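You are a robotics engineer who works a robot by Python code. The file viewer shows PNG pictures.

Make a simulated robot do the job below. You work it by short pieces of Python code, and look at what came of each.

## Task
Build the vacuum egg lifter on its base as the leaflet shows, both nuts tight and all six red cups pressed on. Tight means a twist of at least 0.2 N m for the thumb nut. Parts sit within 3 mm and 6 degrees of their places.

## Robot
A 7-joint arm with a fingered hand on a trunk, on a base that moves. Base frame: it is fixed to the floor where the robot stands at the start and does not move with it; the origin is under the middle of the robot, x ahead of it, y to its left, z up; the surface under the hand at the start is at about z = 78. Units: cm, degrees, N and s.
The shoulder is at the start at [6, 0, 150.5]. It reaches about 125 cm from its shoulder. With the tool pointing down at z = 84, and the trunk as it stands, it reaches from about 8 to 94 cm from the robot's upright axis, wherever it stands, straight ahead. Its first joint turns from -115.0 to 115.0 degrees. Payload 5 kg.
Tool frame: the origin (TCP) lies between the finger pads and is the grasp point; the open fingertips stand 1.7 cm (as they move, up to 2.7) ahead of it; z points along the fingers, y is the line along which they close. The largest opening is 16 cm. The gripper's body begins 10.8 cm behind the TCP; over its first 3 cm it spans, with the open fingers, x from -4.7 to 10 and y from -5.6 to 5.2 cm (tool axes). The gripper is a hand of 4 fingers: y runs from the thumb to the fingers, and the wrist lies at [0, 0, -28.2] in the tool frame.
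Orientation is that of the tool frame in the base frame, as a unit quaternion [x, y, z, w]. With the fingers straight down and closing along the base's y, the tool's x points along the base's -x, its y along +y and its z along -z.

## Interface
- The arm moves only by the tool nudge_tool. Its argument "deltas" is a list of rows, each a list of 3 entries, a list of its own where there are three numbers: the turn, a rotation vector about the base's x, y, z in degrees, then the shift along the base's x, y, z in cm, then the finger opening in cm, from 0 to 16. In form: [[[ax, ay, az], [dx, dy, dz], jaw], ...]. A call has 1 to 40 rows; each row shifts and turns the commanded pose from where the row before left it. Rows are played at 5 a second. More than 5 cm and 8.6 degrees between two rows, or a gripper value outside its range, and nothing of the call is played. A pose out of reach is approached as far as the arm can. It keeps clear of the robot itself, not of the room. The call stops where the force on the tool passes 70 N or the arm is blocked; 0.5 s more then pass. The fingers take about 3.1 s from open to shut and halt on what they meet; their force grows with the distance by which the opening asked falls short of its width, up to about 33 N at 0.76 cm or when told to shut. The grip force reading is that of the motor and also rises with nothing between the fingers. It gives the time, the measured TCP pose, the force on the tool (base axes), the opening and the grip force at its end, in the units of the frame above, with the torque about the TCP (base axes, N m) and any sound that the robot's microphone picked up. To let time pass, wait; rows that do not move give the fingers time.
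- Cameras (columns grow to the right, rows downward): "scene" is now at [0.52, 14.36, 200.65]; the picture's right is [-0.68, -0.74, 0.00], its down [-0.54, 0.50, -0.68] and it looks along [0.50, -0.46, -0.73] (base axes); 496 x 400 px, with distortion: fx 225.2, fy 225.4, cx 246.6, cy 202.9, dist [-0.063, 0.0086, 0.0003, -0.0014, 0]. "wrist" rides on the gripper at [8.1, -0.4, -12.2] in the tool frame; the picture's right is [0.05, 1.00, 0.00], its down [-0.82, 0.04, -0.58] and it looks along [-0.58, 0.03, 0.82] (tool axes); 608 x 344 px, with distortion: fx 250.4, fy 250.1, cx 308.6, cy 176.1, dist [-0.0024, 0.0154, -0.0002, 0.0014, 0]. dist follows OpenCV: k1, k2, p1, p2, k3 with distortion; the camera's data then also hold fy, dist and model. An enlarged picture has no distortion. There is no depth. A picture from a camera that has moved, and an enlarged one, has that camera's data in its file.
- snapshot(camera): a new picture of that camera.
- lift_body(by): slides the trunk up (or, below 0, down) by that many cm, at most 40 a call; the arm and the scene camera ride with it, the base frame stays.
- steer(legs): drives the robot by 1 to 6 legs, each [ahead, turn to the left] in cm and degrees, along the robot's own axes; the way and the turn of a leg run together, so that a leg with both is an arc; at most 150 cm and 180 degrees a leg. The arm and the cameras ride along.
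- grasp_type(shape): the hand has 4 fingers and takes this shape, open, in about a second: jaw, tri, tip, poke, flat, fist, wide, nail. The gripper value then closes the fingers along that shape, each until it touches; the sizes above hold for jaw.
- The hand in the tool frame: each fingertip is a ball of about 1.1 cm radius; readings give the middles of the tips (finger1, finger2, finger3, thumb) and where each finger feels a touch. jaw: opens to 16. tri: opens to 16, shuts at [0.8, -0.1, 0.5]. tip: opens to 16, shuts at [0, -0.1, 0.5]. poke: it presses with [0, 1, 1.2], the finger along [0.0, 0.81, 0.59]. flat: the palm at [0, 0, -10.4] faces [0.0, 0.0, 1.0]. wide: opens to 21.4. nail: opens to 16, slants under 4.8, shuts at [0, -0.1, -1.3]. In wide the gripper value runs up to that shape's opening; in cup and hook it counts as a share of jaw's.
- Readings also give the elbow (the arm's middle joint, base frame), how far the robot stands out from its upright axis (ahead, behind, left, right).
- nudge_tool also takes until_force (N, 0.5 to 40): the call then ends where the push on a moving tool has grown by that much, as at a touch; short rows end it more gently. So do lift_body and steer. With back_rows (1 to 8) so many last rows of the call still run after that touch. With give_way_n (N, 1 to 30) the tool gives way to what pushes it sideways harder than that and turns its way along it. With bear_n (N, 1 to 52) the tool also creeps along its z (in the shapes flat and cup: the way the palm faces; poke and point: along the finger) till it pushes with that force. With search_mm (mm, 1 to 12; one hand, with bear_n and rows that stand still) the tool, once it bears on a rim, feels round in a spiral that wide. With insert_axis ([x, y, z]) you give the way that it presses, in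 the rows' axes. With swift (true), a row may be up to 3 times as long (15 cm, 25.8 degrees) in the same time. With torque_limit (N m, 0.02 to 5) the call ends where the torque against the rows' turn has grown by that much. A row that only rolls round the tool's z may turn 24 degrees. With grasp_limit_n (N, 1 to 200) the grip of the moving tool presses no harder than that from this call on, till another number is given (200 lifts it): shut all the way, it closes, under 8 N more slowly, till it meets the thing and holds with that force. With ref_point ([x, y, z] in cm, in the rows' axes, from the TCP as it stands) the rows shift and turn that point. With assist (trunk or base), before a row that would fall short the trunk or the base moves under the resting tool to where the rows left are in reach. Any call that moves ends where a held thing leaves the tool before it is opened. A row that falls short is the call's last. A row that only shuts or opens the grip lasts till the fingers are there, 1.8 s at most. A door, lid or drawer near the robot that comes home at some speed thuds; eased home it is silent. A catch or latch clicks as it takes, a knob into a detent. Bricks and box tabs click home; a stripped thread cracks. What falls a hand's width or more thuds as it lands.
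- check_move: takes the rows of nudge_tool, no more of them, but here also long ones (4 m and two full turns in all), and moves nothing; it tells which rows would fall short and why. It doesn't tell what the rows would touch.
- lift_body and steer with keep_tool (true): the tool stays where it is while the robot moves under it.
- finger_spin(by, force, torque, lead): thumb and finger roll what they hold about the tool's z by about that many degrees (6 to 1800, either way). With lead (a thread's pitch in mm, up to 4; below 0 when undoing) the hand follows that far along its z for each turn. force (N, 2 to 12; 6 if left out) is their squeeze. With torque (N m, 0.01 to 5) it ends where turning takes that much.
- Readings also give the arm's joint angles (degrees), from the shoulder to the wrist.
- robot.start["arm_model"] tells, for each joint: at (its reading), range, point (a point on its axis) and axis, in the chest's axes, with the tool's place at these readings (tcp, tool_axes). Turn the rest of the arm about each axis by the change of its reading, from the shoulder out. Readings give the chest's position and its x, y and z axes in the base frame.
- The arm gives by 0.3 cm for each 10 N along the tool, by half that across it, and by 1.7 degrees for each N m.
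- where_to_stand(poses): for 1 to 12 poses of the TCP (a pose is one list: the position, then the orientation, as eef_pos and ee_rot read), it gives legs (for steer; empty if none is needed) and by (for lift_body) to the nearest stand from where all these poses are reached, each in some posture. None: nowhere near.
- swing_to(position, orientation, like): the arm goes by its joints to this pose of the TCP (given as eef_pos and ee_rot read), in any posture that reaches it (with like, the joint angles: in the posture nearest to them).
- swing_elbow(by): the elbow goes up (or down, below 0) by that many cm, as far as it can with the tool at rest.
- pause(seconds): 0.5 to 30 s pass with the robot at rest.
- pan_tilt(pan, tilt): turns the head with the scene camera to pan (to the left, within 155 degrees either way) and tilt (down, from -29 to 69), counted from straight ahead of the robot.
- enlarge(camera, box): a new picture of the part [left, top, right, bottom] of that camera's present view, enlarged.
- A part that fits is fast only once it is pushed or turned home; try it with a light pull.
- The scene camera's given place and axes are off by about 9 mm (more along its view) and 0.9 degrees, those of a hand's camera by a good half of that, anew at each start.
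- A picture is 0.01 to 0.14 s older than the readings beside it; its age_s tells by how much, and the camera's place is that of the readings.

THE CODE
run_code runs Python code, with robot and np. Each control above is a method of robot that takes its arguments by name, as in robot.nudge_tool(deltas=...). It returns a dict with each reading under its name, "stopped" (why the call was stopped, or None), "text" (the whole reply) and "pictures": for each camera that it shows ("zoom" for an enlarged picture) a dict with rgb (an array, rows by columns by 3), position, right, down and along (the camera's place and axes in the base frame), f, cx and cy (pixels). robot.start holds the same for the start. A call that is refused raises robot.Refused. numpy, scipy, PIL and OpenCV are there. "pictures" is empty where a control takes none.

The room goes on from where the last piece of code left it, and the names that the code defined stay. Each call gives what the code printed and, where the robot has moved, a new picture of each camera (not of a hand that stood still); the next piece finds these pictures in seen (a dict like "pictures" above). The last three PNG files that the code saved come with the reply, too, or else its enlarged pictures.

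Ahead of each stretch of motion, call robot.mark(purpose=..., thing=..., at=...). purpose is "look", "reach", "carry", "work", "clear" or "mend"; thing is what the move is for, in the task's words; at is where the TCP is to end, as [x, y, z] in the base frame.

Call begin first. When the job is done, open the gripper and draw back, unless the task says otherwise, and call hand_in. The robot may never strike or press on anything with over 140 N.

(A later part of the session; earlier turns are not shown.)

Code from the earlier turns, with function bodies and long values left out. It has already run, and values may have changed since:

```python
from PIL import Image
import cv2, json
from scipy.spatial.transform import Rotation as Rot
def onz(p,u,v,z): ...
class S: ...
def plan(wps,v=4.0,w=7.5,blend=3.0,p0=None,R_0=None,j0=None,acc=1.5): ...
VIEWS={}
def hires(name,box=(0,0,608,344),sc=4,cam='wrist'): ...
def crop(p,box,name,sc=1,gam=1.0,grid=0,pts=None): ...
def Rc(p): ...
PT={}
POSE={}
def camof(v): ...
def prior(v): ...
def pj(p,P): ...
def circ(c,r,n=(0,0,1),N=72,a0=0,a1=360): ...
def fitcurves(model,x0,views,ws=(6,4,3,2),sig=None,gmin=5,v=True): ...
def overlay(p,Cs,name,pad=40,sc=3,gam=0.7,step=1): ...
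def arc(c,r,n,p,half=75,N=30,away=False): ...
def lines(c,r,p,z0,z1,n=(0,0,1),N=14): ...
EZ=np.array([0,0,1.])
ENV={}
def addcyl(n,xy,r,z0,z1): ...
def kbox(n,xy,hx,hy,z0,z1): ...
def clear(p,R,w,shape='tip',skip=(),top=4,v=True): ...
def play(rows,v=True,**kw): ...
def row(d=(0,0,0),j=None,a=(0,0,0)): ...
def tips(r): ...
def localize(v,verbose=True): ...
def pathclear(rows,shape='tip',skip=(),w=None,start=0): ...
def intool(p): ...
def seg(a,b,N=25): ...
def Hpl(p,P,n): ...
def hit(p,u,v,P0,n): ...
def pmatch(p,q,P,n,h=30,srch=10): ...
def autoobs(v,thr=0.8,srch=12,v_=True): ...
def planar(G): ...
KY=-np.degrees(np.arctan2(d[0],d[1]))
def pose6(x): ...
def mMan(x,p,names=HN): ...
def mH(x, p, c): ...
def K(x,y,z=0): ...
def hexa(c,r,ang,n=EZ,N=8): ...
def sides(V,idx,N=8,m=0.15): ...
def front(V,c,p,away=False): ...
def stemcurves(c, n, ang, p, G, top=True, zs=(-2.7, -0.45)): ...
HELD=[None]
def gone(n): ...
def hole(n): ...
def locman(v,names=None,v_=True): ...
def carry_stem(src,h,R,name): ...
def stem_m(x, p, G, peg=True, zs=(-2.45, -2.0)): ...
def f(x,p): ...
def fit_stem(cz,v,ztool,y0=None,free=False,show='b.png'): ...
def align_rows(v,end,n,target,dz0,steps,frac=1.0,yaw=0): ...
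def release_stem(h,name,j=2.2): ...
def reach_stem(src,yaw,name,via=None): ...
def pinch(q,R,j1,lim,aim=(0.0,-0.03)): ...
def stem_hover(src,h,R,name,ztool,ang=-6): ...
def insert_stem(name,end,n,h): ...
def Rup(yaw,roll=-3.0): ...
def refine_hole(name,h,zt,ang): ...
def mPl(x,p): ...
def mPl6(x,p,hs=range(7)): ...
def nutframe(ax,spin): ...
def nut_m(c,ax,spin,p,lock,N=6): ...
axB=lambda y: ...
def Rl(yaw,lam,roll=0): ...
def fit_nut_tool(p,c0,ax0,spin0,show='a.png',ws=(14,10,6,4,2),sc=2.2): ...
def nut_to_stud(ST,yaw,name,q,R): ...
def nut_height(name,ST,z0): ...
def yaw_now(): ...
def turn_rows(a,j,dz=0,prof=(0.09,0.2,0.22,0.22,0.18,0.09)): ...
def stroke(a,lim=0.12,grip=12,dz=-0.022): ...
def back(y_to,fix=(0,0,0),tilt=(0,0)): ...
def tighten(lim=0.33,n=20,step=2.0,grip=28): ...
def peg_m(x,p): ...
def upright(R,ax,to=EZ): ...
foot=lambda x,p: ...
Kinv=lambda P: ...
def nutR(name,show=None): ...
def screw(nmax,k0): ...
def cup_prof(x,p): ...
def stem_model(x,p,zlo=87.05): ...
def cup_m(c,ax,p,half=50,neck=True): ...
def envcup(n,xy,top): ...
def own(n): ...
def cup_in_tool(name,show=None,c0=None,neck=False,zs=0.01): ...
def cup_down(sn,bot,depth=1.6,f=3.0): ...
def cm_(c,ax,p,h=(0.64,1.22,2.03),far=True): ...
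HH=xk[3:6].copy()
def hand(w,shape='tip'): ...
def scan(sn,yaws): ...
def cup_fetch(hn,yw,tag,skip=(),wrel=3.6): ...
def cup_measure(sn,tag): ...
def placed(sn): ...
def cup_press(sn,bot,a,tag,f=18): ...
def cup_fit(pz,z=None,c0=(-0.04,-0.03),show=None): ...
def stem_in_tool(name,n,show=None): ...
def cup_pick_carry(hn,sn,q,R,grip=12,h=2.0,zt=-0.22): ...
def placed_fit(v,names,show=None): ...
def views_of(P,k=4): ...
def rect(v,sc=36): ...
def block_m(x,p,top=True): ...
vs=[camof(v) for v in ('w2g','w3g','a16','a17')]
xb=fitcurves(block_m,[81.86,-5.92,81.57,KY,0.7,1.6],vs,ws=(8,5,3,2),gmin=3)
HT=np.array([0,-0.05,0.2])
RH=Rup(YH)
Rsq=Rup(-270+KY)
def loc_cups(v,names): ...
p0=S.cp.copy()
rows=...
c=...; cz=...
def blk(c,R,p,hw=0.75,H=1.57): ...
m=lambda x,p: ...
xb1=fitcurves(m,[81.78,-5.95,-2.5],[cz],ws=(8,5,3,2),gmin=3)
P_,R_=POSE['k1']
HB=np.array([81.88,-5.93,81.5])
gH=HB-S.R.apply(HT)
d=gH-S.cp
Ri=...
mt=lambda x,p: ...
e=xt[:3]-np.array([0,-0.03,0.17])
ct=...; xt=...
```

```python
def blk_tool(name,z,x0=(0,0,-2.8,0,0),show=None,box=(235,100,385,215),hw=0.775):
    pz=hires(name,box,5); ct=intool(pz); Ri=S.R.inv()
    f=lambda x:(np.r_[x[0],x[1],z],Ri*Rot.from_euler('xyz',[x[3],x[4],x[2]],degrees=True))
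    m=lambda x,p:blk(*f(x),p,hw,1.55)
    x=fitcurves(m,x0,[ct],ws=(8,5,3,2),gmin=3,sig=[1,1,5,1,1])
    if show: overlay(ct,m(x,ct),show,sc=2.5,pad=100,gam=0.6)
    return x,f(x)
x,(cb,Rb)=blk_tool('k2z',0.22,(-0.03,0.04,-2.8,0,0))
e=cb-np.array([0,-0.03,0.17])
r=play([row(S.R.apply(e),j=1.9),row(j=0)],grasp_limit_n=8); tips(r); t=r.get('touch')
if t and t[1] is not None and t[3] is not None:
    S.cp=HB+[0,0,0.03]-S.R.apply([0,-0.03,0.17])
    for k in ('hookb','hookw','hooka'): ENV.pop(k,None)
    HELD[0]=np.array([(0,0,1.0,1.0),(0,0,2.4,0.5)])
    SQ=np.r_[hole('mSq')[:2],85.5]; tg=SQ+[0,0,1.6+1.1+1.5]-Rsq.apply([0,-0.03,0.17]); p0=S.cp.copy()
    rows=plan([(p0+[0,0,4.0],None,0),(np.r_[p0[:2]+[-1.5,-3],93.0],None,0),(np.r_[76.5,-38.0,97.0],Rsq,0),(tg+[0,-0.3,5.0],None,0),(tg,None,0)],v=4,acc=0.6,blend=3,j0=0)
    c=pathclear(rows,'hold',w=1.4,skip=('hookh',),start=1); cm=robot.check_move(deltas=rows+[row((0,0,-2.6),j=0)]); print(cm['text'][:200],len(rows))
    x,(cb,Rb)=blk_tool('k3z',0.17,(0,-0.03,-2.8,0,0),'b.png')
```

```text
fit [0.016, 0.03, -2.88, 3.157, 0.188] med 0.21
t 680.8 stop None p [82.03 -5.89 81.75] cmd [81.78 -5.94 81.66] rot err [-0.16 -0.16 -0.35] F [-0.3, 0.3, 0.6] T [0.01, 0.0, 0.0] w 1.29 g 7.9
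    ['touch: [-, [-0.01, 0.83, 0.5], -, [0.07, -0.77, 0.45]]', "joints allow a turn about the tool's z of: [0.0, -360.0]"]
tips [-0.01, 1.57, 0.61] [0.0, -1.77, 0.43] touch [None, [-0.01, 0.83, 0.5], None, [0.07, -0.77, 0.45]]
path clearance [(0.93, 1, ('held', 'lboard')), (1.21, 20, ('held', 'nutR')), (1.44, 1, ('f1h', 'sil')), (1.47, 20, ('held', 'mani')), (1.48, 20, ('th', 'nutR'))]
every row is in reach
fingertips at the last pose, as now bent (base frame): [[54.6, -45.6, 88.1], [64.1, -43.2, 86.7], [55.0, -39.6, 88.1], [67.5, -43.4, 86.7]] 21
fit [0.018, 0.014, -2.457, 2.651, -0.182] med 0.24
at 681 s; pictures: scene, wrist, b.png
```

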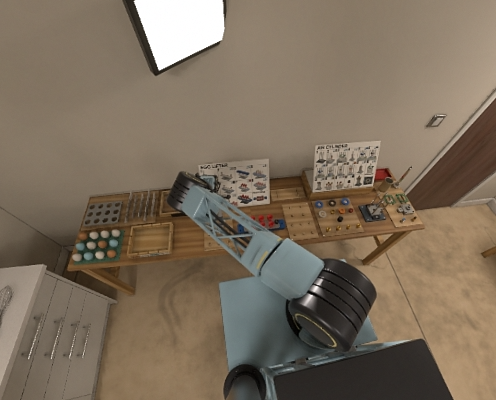

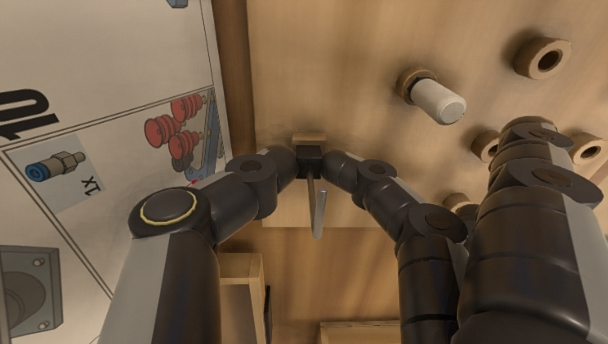

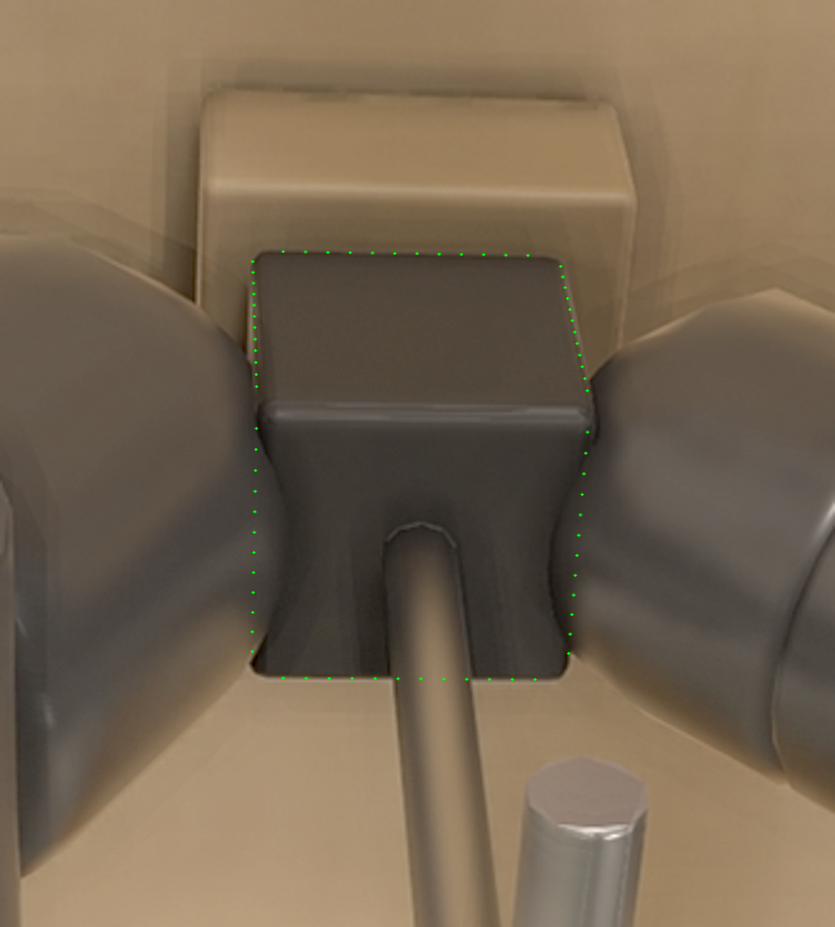

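```python
robot.mark(purpose='carry',thing='hook',at=(tg-[0,0,2.6]).tolist())
r=play(rows); tips(r); print(r['joint angles'])
p=hires('k4'); autoobs('k4'); c=localize('k4')
pz=hires('k4z',(255,95,365,205),6); POSE['k4z']=POSE['k4']; cz=camof('k4z')
sq=lambda x,hw,z:(lambda V:[seg(V[i]+0.1*(V[(i+1)%4]-V[i]),V[i]+0.9*(V[(i+1)%4]-V[i]),10) for i in range(4)])(np.r_[x[:2],z]+Rot.from_euler('z',KY,degrees=True).apply(np.array([(1,1,0),(-1,1,0),(-1,-1,0),(1,-1,0)])*hw))
crop(pz,(0,0,660,660),'a.png',2,0.55,grid=50,pts=pj(cz,np.vstack(sq(SQ,0.425,85.5))))
```

```text
t 685.4 stop None p [ 65.91 -43.3   89.93] cmd [ 65.8  -43.36  89.87] rot err [-0.18  0.   -0.64] F [0.1, 0.0, -0.8] T [0.01, 0.01, 0.01] w 1.28 g 7.8
    ['touch: [-, [0.0, 0.84, 0.51], -, [-0.08, -0.85, 0.46]]', "joints allow a turn about the tool's z of: [60.0, -360.0]"]
tips [-0.01, 1.57, 0.61] [0.0, -1.77, 0.43] touch [None, [0.0, 0.84, 0.51], None, [-0.08, -0.85, 0.46]]
[-11.1, 76.8, -27.2, 103.8, 81.3, 26.9, 106.3]
k4 matched ['L1', 'L2', 'L11', 'L12', 'L16', 'L17', 'L19', 'L20', 'L23', 'L25', 'L26', 'L35']
k4 pose [ 65.88 -43.33  89.86] d [ 0.05  0.   -0.04 -0.04  0.03 -0.04] n 12 rms 0.24 []
at 685 s; pictures: scene, wrist, a.png
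```

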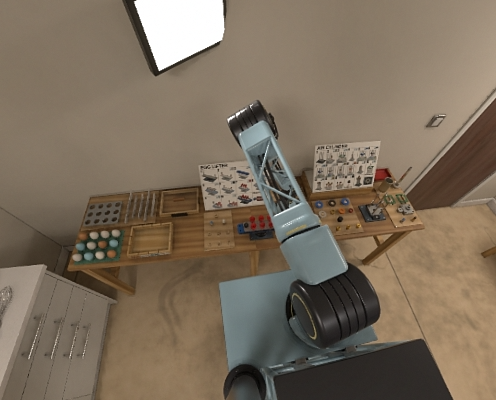

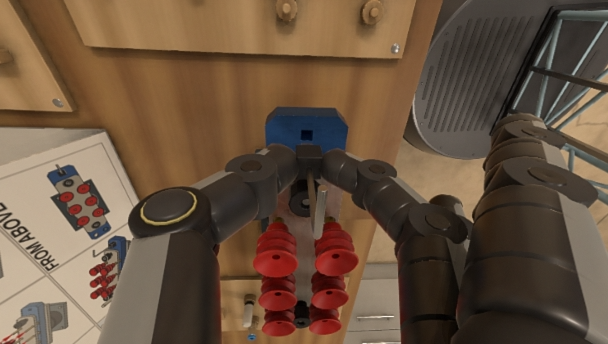

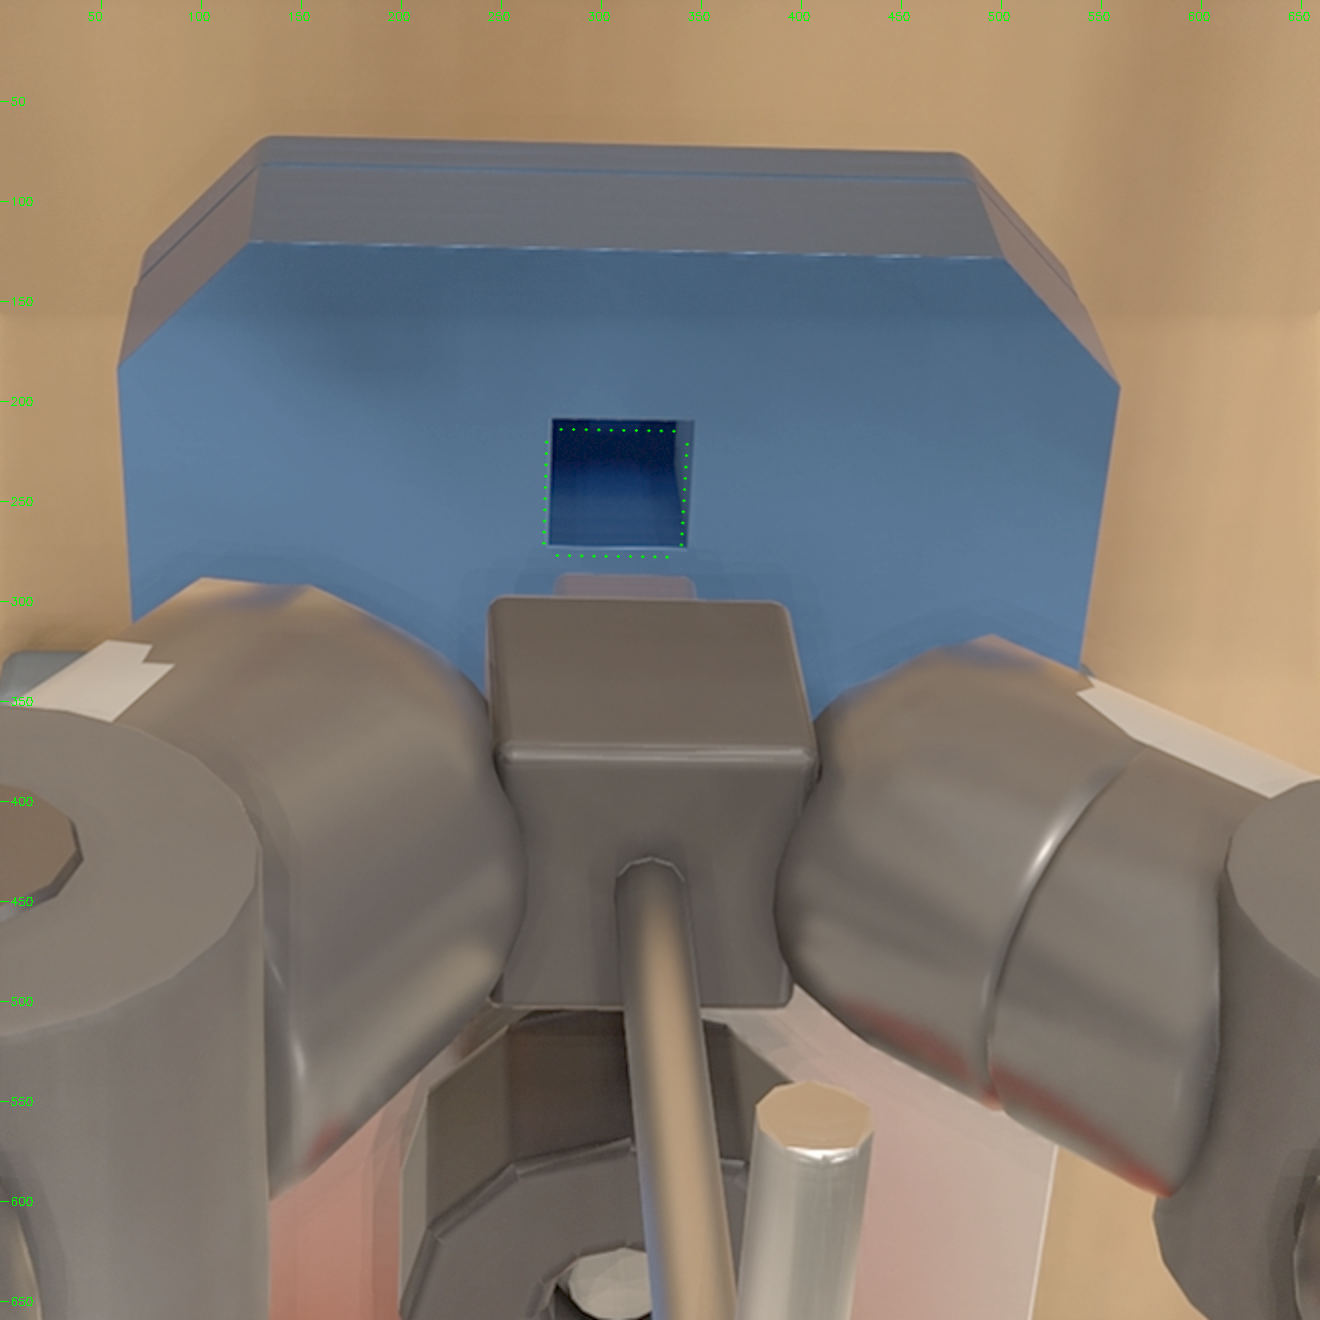

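```python
def wire_m(x,p,L=4.3):
    n=np.array([x[2],x[3],1.]); n/=np.linalg.norm(n); return lines(np.r_[x[0],x[1],81.52],0.16,p,0.3,L,n,N=24)
vs2=[camof(v) for v in ('w2g','w3g')]
xw=fitcurves(wire_m,[81.88,-5.93,0,0],vs2,ws=(8,5,3,2),gmin=2)
xw2=fitcurves(lambda x,p:wire_m(x,p,4.3 if p['name'][0]=='w' else 2.3),xw,vs2+[camof('a16'),camof('a17')],ws=(3,2),gmin=2)
Image.fromarray(np.hstack([cv2.resize(overlay(c,wire_m(xw2,c),None,pad=40,sc=2),(500,700)) for c in vs2])).save('a.png')
# arm's end in the tool, before and after the pick
for v,box in (('k2z',(235,100,5)),('k3z',(235,100,5)),('k4z',(255,95,6))):
    ct=intool(VIEWS[v]); Ri_=VIEWS[v]['R'].inv(); Rk=Ri_*Rot.from_euler('z',KY,degrees=True); ey=Rk.apply([0,-1,0]); up=Rk.apply(EZ)
    c0=np.array([0,0,0.19])+2.72*ey+5.0*up
    q0=pj(ct,c0)[0]; guess=np.array([(407/6+255-box[0])*box[2],(558/6+95-box[1])*box[2]]); d=(guess-q0)/ct['f']*np.linalg.norm(c0-ct['position']); c0=c0+d[0]*ct['right']+d[1]*ct['down']
    xe=fitcurves(lambda x,p:[circ(c0+x[0]*p['right']+x[1]*p['down'],x[2],ey,30)],[0,0,0.16],[ct],ws=(12,8,4,2),gmin=2,v=False)
    ce=c0+xe[0]*ct['right']+xe[1]*ct['down']
    cb0=np.array([0,0,0.19]); xo=fitcurves(lambda x,p:[arc(cb0+[x[0],x[1],0],0.165,up,p,80,16)],[0.02,0.02],[ct],ws=(6,3,2),gmin=1.5,v=False)
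    print(v,'arm end',ce,'r',xe[2].round(3),'wire foot',xo.round(3))
```

```text
fit [81.857, -5.919, -0.005, -0.0] med 0.67
fit [81.883, -5.93, 0.008, -0.004] med 0.52
k2z arm end [ 2.58  0.36 -4.91] r 0.18 wire foot [-0.04  0.04]
k3z arm end [ 2.57  0.37 -4.92] r 0.182 wire foot [-0.06  0.02]
k4z arm end [ 2.58  0.37 -4.92] r 0.176 wire foot [-0.05  0.02]
at 685 s; pictures: a.png
```

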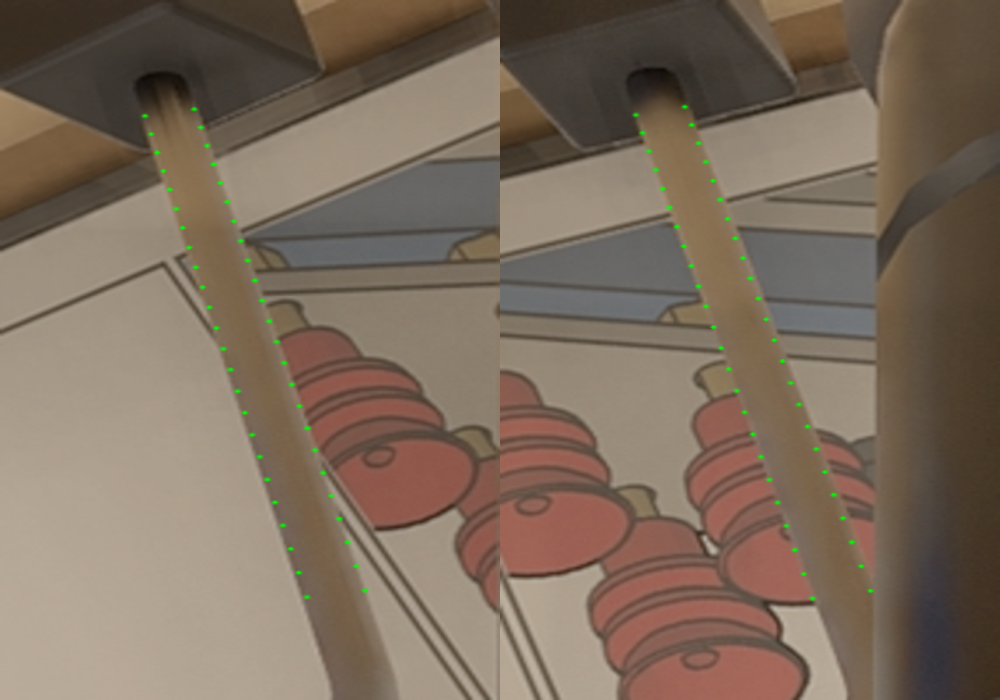

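```python
xh=fitcurves(lambda x,p:sq(x,x[2],85.5),[SQ[0]-0.03,SQ[1]-0.06,0.425],[cz],ws=(5,3,2),gmin=3)
P_,R_=POSE['k4']; Rk=Rot.from_euler('z',KY,degrees=True)
ztop=(P_+R_.apply([0,0,0.19]))[2]
def hk_m(x,p):
    c=np.r_[x[0],x[1],ztop]; R=Rot.from_euler('z',x[2],degrees=True); f=lambda a:c+R.apply(a)
    return [seg(f([-0.6,0.78,-0.02]),f([-0.3,0.78,-0.02]),8),seg(f([0.3,0.78,-0.02]),f([0.6,0.78,-0.02]),8),seg(f([-0.6,-0.78,-1.57]),f([0.6,-0.78,-1.57]),16),
            seg(f([0.795,-0.76,-1.45]),f([0.795,-0.76,-0.6]),10),seg(f([-0.795,-0.76,-1.45]),f([-0.795,-0.76,-0.2]),10),seg(f([-0.3,-0.39,-x[3]]),f([0.3,-0.39,-x[3]]),10)]
c0=P_+R_.apply([-0.02,0.02,0.19])
xk_=fitcurves(hk_m,[c0[0],c0[1],KY,2.6],[cz],ws=(6,4,2),gmin=2)
overlay(cz,hk_m(xk_,cz)+sq(xh,xh[2],85.5),'a.png',sc=3,pad=40,gam=0.55)
tipc=onz(cz,312.5,288,ztop-xk_[3]); print('peg tip edge',Kinv(tipc),'block',Kinv(np.r_[xk_[:2],ztop]),'hole',Kinv(np.r_[xh[:2],85.5]),'wire',Kinv(P_+R_.apply([-0.05,0.02,0.19])))
```

```text
fit [65.782, -43.429, 0.426] med 0.21
fit [65.855, -43.272, -3.758, 2.582] med 0.25
peg tip edge [  0.02 -12.58  87.09] block [  0.03 -12.21  89.67] hole [ -0.03 -12.37  85.5 ] wire [  0.03 -12.21  89.67]
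at 685 s; pictures: a.png
```

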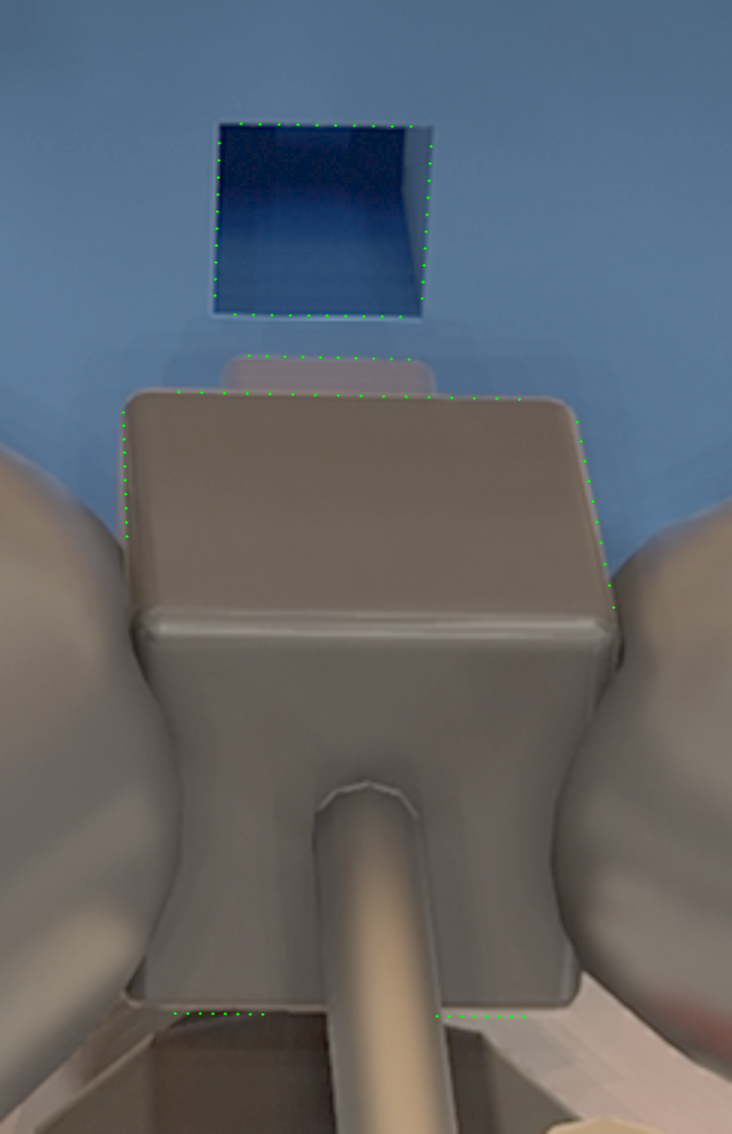

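```python
S.cp=P_.copy(); e=Rk.apply([-0.055,-0.135,0]); h=ztop-2.6-85.5
rows=[row(e*0.6+[0,0,-(h-0.25)*0.35],j=0,a=(0,0,0.5)),row(e*0.4+[0,0,-(h-0.25)*0.4],j=0),row((0,0,-(h-0.25)*0.25),j=0)]+[row((0,0,-0.12),j=0)]*4+[row((0,0,-0.2),j=0)]*3+[row((0,0,-0.12),j=0)]*4
r=play(rows,until_force=2.5); tips(r); print('seated TCP z about',85.5+1.6+0.19)
p=hires('k5'); autoobs('k5',v_=False); c=localize('k5')
pz=hires('k5z',(255,95,365,205),6); POSE['k5z']=POSE['k5']; cz=camof('k5z')
crop(pz,(100,150,560,660),'a.png',2.4,0.55,grid=50)
```

```text
t 689.1 stop stopped in row 14: the force on the tool changed by as much as was asked; the commanded pose now lies on the row's line, as far along as the tool got p [ 65.7  -43.37  87.33] cmd [ 65.7  -43.37  87.33] rot err [-0.17  0.   -0.81] F [-0.3, 0.7, -0.1] T [0.03, 0.02, 0.01] w 0.92 g 8.5
    ['touch: [-, [-0.04, 0.81, 0.5], -, [0.0, -0.83, 0.41]]', "joints allow a turn about the tool's z of: [60.0, -360.0]", 'heard: snap', "stopped in row 14: the force on the tool changed by as much as was asked; the commanded pose now lies on the row's line, as far along as the tool got"]
tips [-0.01, 1.29, 0.49] [-0.05, -1.49, 0.34] touch [None, [-0.04, 0.81, 0.5], None, [0.0, -0.83, 0.41]]
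seated TCP z about 87.28999999999999
k5 pose [ 65.83 -43.4   87.33] d [ 0.12  0.01 -0.   -0.06 -0.01  0.02] n 11 rms 0.27 []
at 689 s; pictures: scene, wrist, a.png
```

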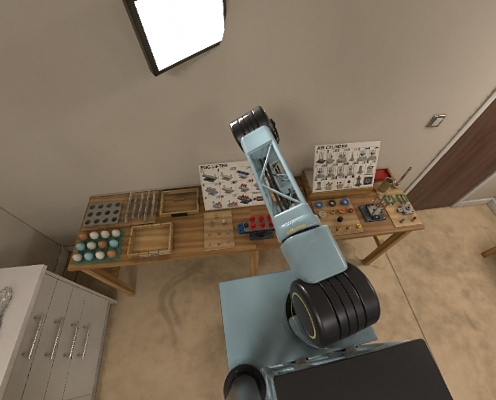

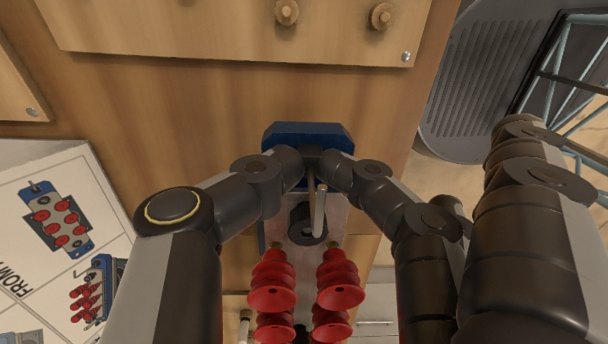

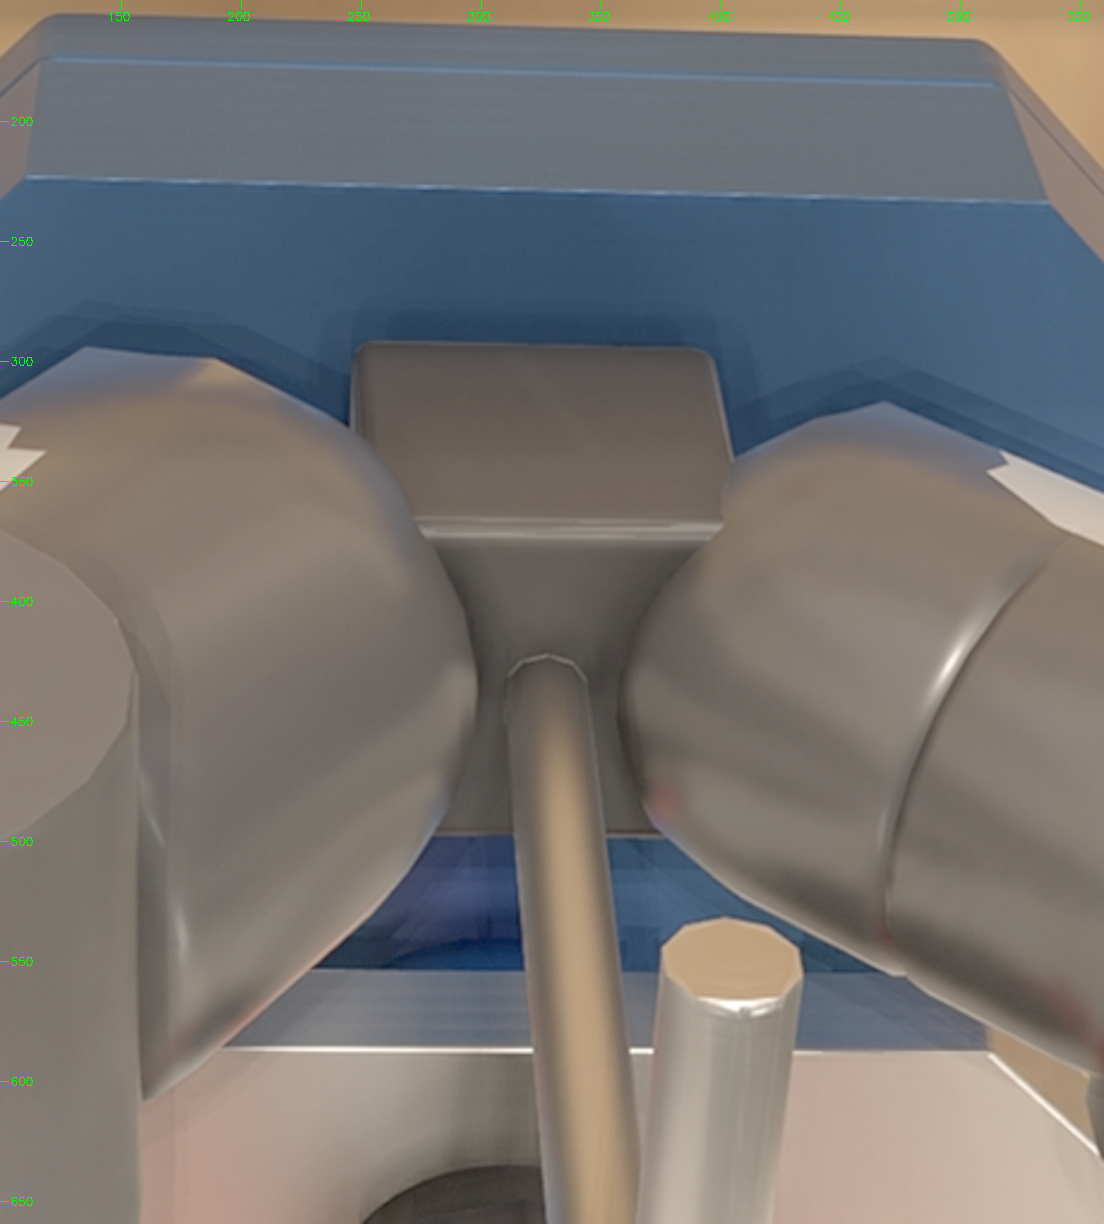

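```python
HELD[0]=None
kbox('hookb',SQ,0.8,0.8,85.5,87.1); addcyl('hookw',SQ,0.2,87,92.4); kbox('hooka',K(0,-13.7,0),0.2,1.5,91.9,92.4)
ims=[]
for nm,P in (('fit',PT['fit']-[0,0,1.2]),('sil',PT['sil']-[0,0,1.7])):
    o=views_of(P,30); print(nm,[(a,b) for a,b,_ in o]); o=o[:4]+[t for t in o if t[1] in ('a16',)]
    for d,v,q in o[:5]:
        c=camof(v); s=3.0*c['f']/d; ims.append(cv2.resize(crop(c,(q[0]-s,q[1]-s,q[0]+s,q[1]+s),None,1,0.7),(330,330),interpolation=cv2.INTER_CUBIC))
    while len(ims)%5: ims.append(ims[-1]*0)
Image.fromarray(np.vstack([np.hstack(ims[:5]),np.hstack(ims[5:])])).save('a.png')
def scanp(P,zp,w1,w2,skip,yaws):
    o=[]
    for yw in yaws:
        R=Rup(yw); p=np.r_[P[:2],zp]-R.apply([0,-0.03,0.5])
        c=min(min([t for t in clear(p+[0,0,dz],R,w_,sh,skip=skip,v=False) if not(t[2] in('mani','lboard') and t[1] in('nf','nt','th','f2'))][0] for w_,sh in ((w1,'tip'),(w2,'hold'))) for dz in (0,1.5,3,5))
        o.append((yw,c[0],c[2]))
    return o
Y=range(-345,-10,15)
f=lambda o:print([(y,c,n) for y,c,n in o if c>0.2])
f(scanp(PT['fit'],81.5,2.4,1.2,('fit',),Y)); f(scanp(hole('mN0'),87.1,2.3,1.2,(),Y))
fitE=ENV.pop('fit'); addcyl('fitP',hole('mN0'),0.85,85.5,87.9)
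f(scanp(PT['sil'],82.8,2.4,1.2,('sil',),Y)); f(scanp(hole('mF0'),88.4,2.3,1.2,(),Y))
ENV.pop('fitP'); ENV['fit']=fitE
```

```text
fit [(19.7, 'w3g'), (20.3, 'w2g'), (20.4, 'k1'), (23.8, 'w6g'), (24.0, 'w5g'), (24.8, 'w4g'), (47.1, 'v1')]
sil [(16.8, 'k1'), (18.1, 'v9'), (20.9, 'w3g'), (23.6, 'w6g'), (24.0, 'w2g'), (24.2, 'n20'), (24.2, 'n22'), (24.3, 'n21'), (25.3, 'w5g'), (27.8, 'w4g'), (42.8, 'v1'), (44.6, 'a17'), (45.5, 'a16'), (47.2, 'k4'), (47.8, 'a8'), (47.8, 'a9'), (48.0, 'a7')]
[(-345, 1.6, 'sil'), (-330, 2.05, 'table'), (-315, 2.05, 'table'), (-300, 1.91, 'sN3h'), (-285, 2.05, 'table'), (-270, 1.74, 'sF2h'), (-255, 1.64, 'sF2h'), (-240, 1.1, 'sF1h'), (-225, 1.44, 'sF1h'), (-210, 0.36, 'sil'), (-195, 0.22, 'sil'), (-180, 1.07, 'sil'), (-150, 0.83, 'sil'), (-135, 1.85, 'hookh'), (-120, 1.16, 'leaflet'), (-105, 0.88, 'leaflet'), (-90, 1.06, 'leaflet'), (-75, 0.91, 'leaflet'), (-60, 1.52, 'leaflet'), (-45, 2.05, 'table'), (-30, 2.05, 'table'), (-15, 1.39, 'sil')]
[(-285, 0.34, 'gplate'), (-270, 0.87, 'gplate'), (-255, 0.42, 'gplate'), (-105, 0.5, 'gplate'), (-90, 0.73, 'gplate'), (-75, 0.27, 'gplate')]
[(-345, 2.37, 'sF3h'), (-330, 2.77, 'sF2h'), (-315, 2.4, 'sF3h'), (-300, 2.61, 'sF3h'), (-285, 2.63, 'sF2h'), (-270, 2.89, 'mani'), (-180, 1.18, 'mani'), (-165, 3.35, 'table'), (-150, 3.35, 'table'), (-135, 2.76, 'leaflet'), (-120, 1.76, 'leaflet'), (-105, 1.49, 'leaflet'), (-90, 1.66, 'leaflet'), (-75, 1.52, 'leaflet'), (-60, 2.11, 'leaflet'), (-45, 2.69, 'hookh'), (-30, 2.7, 'hookh'), (-15, 3.35, 'table')]
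[]
at 689 s; pictures: a.png
```

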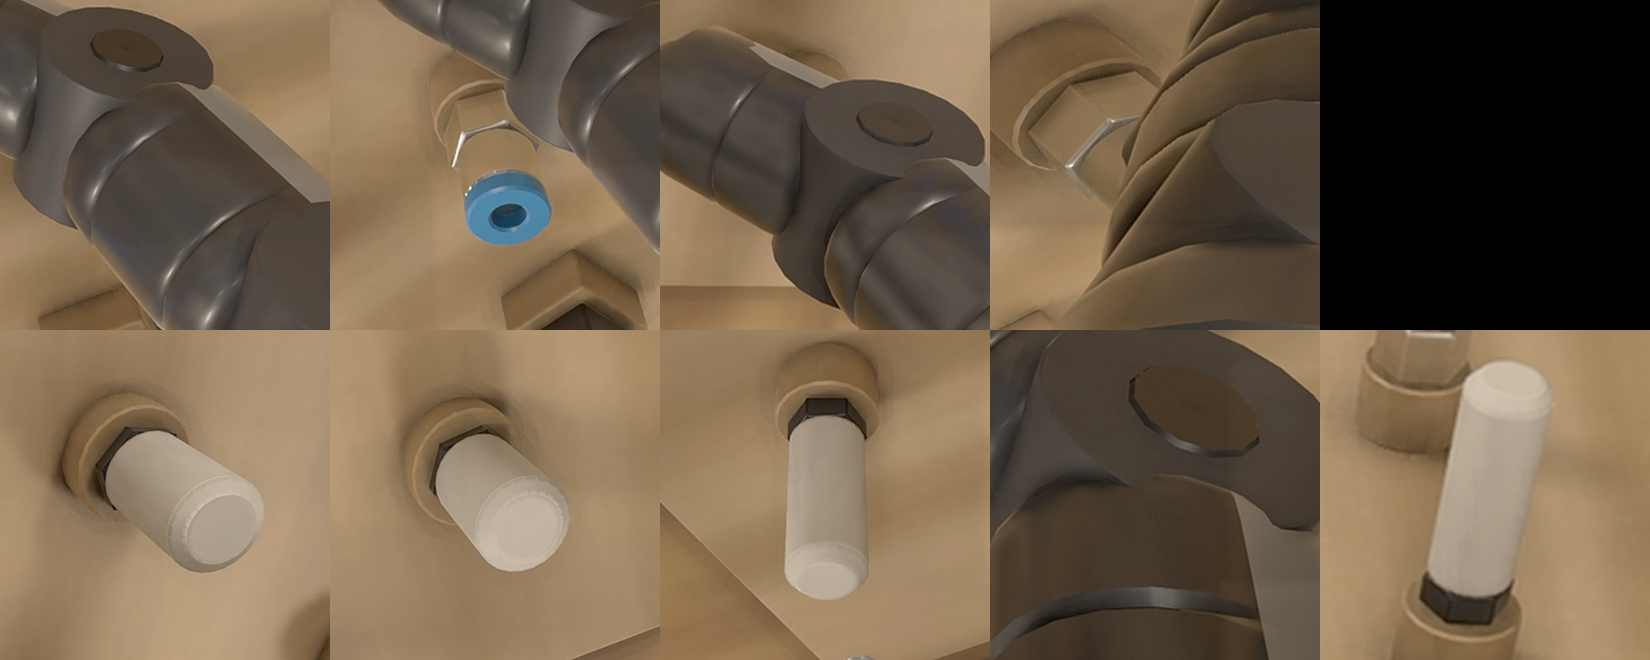

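```python
ENV['fitP']=('c',np.r_[hole('mN0')[:2],86.7],0.8,1.2)
for yw in (-132,-138,-144,-150):
    R=Rup(yw); p=np.r_[hole('mF0')[:2],88.5]-R.apply([0,-0.03,0.5]); print(yw,end=' '); clear(p,R,2.2,'tip',top=3); print('    ',end=''); clear(p,R,1.2,'hold',top=3)
ENV.pop('fitP')
FT=np.array([0,-0.03,-0.27])   # fitting's top centre in the tool
RFi=Rup(-267); gF=PT['fit']-RFi.apply(FT); S.cp=POSE['k5'][0].copy(); p0=S.cp.copy()
rows=[row(j=2.7)]+plan([(p0+[0,0,8.8],None,2.7),(np.r_[73.5,-22,97],None,2.7),(np.r_[gF[:2]+[0,-1],89],RFi,2.7),(gF+[0,0,2.8],None,2.7)],v=4,acc=0.6,blend=2.5,j0=2.7)
c=pathclear(rows,'tip',skip=('mani',),start=1); cm=robot.check_move(deltas=rows+[row((0,0,-2.8),j=2.4)]); print(cm['text'][:200],len(rows))
if c>0.25 and 'every row' in cm['text']:
    robot.mark(purpose='clear',thing='hook',at=(p0+[0,0,8.8]).tolist()); r=play(rows[:1]); tips(r)
    pz=hires('k6z',(255,95,365,205),6); crop(pz,(100,150,560,660),'a.png',2,0.55)
    robot.mark(purpose='reach',thing='push-in fitting',at=gF.tolist())
    r=play(rows[1:]); tips(r); print(r['joint angles'])
    p=hires('t1'); autoobs('t1'); c=localize('t1')
    pz=hires('t1z',(255,95,365,205),6); POSE['t1z']=POSE['t1']; cz=camof('t1z')
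    crop(pz,(100,50,560,560),'b.png',2.4,0.8,grid=50,pts=pj(cz,np.vstack([circ(PT['fit'],0.75,N=30),circ(PT['fit']-[0,0,2.4],0.8,N=30)])))
```

```text
-132 [(0.03, 'th', 'fitP'), (0.32, 'nt', 'fitP'), (0.37, 'nf', 'gplate')]
    [(0.11, 'th', 'fitP'), (0.29, 'nt', 'fitP'), (0.32, 'nf', 'gplate')]
-138 [(0.24, 'th', 'fitP'), (0.3, 'nf', 'gplate'), (0.6, 'nt', 'fitP')]
    [(0.28, 'nf', 'gplate'), (0.28, 'th', 'fitP'), (0.52, 'nt', 'fitP')]
-144 [(0.29, 'nf', 'gplate'), (0.46, 'th', 'fitP'), (0.59, 'f2', 'gplate')]
    [(-0.07, 'f3h', 'C_mF1'), (0.05, 'f3h', 'C_mF1b'), (0.27, 'nf', 'gplate')]
-150 [(0.29, 'nf', 'gplate'), (0.57, 'f2', 'gplate'), (0.58, 'f3', 'C_mF2')]
    [(-0.56, 'f3h', 'C_mF1'), (-0.44, 'f3h', 'C_mF1b'), (0.07, 'f3h', 'C_mF1n')]
path clearance [(0.54, 1, ('th', 'hookb')), (0.62, 1, ('f2', 'hookb')), (0.82, 1, ('th', 'gplate')), (1.02, 1, ('f2', 'gplate')), (1.13, 4, ('th', 'hooka'))]
every row is in reach
fingertips at the last pose, as now bent (base frame): [[65.2, -6.1, 82.5], [74.5, -2.7, 81.3], [66.2, -0.1, 81.8], [77.4, -2.6, 81.4]] 22
t 690.9 stop None p [ 65.75 -43.31  87.46] cmd [ 65.83 -43.4   87.33] rot err [-0.25 -0.24 -0.57] F [1.0, 0.3, 5.6] T [0.02, -0.18, 0.0] w 2.81 g 0.1
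    ['mean force: [0.97, 0.08, 4.36]', 'touch: [-, -, -, [-0.02, -2.99, 1.95]]', "joints allow a turn about the tool's z of: [60.0, -360.0]"]
tips [-0.01, 2.35, 0.59] [0.05, -2.65, 0.44] touch [None, None, None, [-0.02, -2.99, 1.95]]
t 695.6 stop None p [75.97 -2.52 84.6 ] cmd [75.98 -2.61 84.83] rot err [-0.1  -0.09 -0.57] F [-0.2, -0.3, 0.3] T [-0.02, -0.03, -0.03] w 2.79 g 0.0
    ["joints allow a turn about the tool's z of: [10.0, -360.0]"]
tips [-0.01, 2.35, 0.59] [-0.05, -2.72, 0.42] touch None
[-44.5, 89.5, -32.6, 74.6, 64.9, 38.6, 160.9]
t1 matched []
no points
at 696 s; pictures: scene, wrist, a.png, b.png
```

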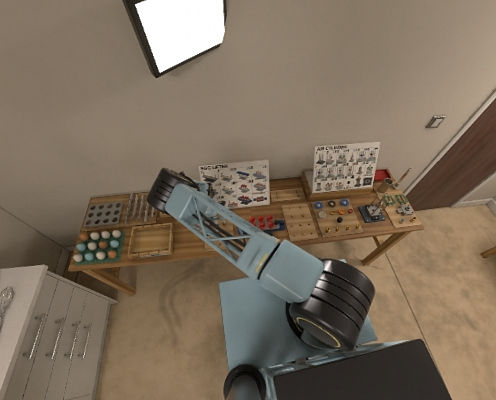

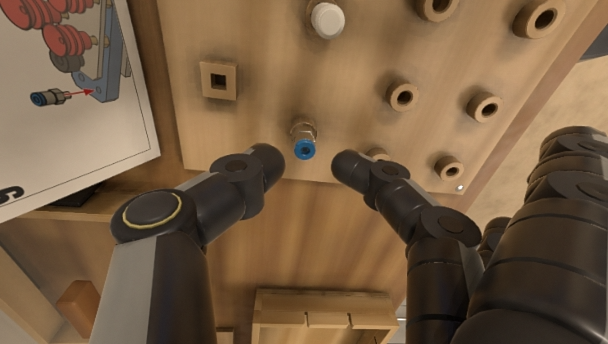

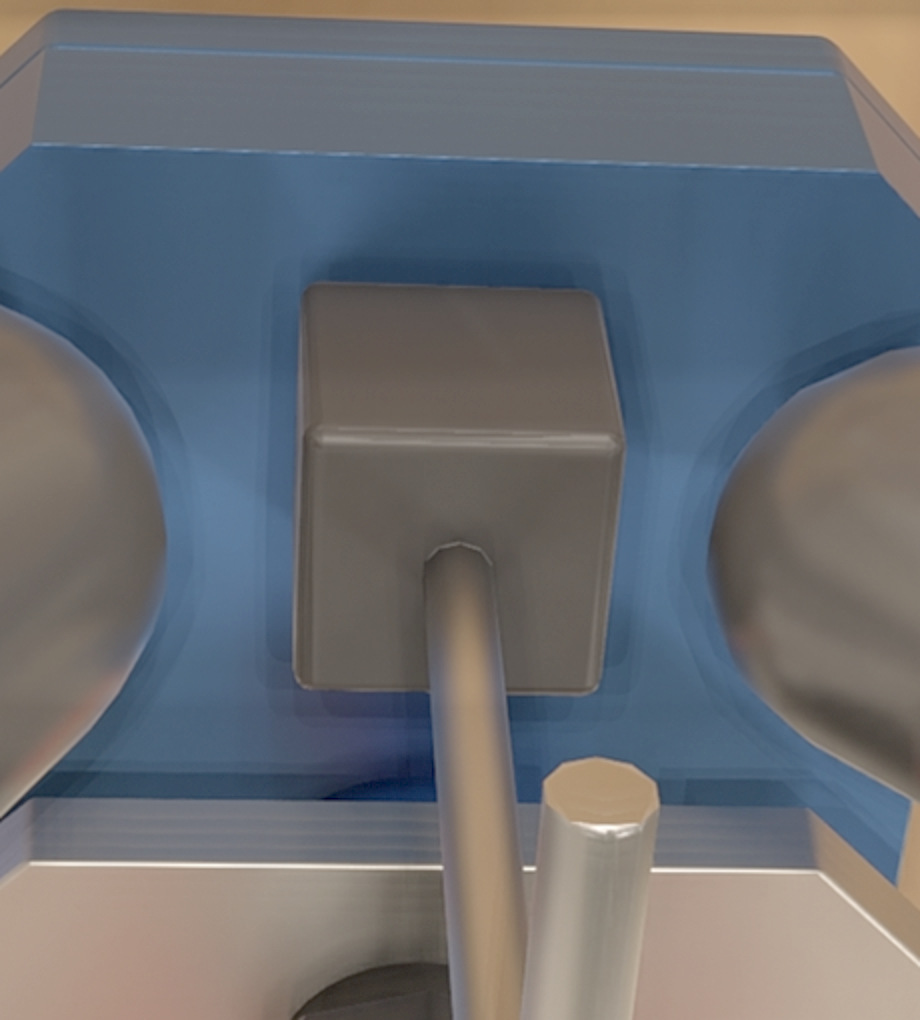

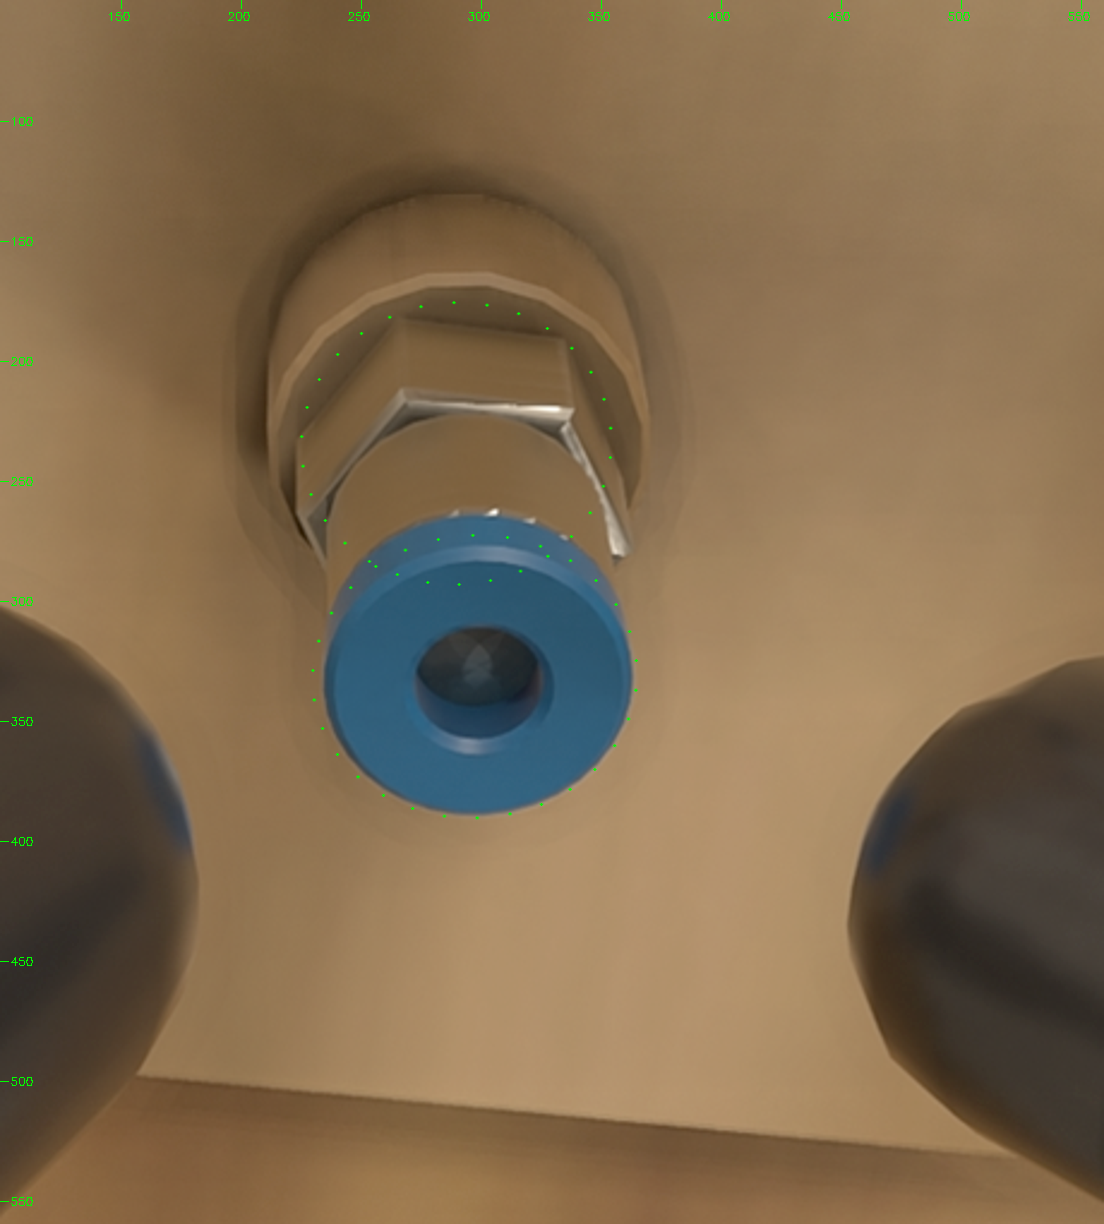

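```python
def fit_m(c,ax,spin,p,G,peg=False,held=False):
    """c: top centre; G: r cap, cap depth, hex top depth, hex corner radius"""
    ax=np.array(ax,float)/np.linalg.norm(ax); hf=55 if held else 100
    out=[arc(c-0.04*ax,G[0],ax,p,hf,24,away=True),arc(c-G[1]*ax,G[0],ax,p,50,16),arc(c,0.30,ax,p,70,12)]
    d=p['position']-c; d=d-ax*(d@ax); d/=np.linalg.norm(d); b=np.cross(ax,d); U=[np.cos(t)*d+np.sin(t)*b for t in np.radians(spin+np.array([-90,-30,30,90]))]
    for z in (G[2],2.4):
        for i in ((1,) if held else (0,1,2)):
            A,B=c-z*ax+G[3]*U[i],c-z*ax+G[3]*U[i+1]; out.append(seg(A+0.1*(B-A),A+0.9*(B-A),10))
    return out
m=lambda x,p:fit_m(np.r_[x[:2],82.3],EZ,x[2],p,x[3:7])
xf=fitcurves(m,[76.02,-2.6,-6,0.71,0.35,1.6,0.82],[cz],ws=(6,4,2),gmin=2)
overlay(cz,m(xf,cz),'a.png',sc=3.5,pad=40,gam=0.8); GF=xf[3:7].copy()
P_,R_=POSE['t1']; S.cp=P_-np.r_[xf[:2]-PT['fit'][:2],0]
FT=np.array([0,-0.02,-0.15]); gF=PT['fit']-S.R.apply(FT); d=gF-S.cp; print(S.cp,d)
r=play([row(d*[0.5,0.5,0.25],j=2.5),row(d*[0.5,0.5,0.35],j=2.3),row(d*[0,0,0.28],j=2.2),row(d*[0,0,0.12],j=2.2)]); tips(r)
def fit_tool(name,z,held,show,x0=(0,-0.02,-6,0,0)):
    pz=hires(name,(255,95,365,205),6); ct=intool(pz); a0=S.R.inv().apply(EZ)
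    def f(x):
        ax=a0+np.r_[x[3:5],0]; return np.r_[x[:2],z],ax/np.linalg.norm(ax),x[2]
    xa_=fitcurves(lambda x,p:fit_m(*f([x[0],x[1],x0[2],0,0]),p,GF,held=held)[:3],x0[:2],[ct],ws=(14,8,4,2),gmin=3,v=False)
    m=lambda x,p:fit_m(*f(x),p,GF,held=held)
    x=fitcurves(m,[*xa_,*x0[2:]],[ct],ws=(5,3,2),gmin=2,v=False); c,ax,sp=f(x); print('top in tool',c,'axis (world)',S.R.apply(ax),'spin',round(sp,1))
    overlay(ct,m(x,ct),show,sc=3,pad=80,gam=0.8); return c,ax,sp
zt=(PT['fit']-0.5*(S.p+S.cp))@S.R.apply([0,0,1]); print(zt)
cF,aF,sF=fit_tool('t2z',zt,False,'b.png',(0,-0.02,xf[2],0,0))
```

```text
fit [76.004, -2.584, -10.007, 0.719, 0.314, 1.518, 0.807] med 0.39
[75.9  -2.64 84.59] [ 0.1   0.03 -2.45]
t 696.9 stop None p [76.13 -2.67 82.17] cmd [76.   -2.61 82.15] rot err [-0.1  -0.09 -0.57] F [1.0, -0.4, 0.9] T [0.0, -0.01, 0.02] w 2.27 g 0.0
    ["joints allow a turn about the tool's z of: [10.0, -360.0]"]
tips [0.02, 2.21, 0.61] [0.01, -2.31, 0.49] touch None
-0.13513466989511558
top in tool [-0.07 -0.1  -0.14] axis (world) [ 0.01 -0.    1.  ] spin -7.1
at 697 s; pictures: scene, wrist, a.png, b.png
```

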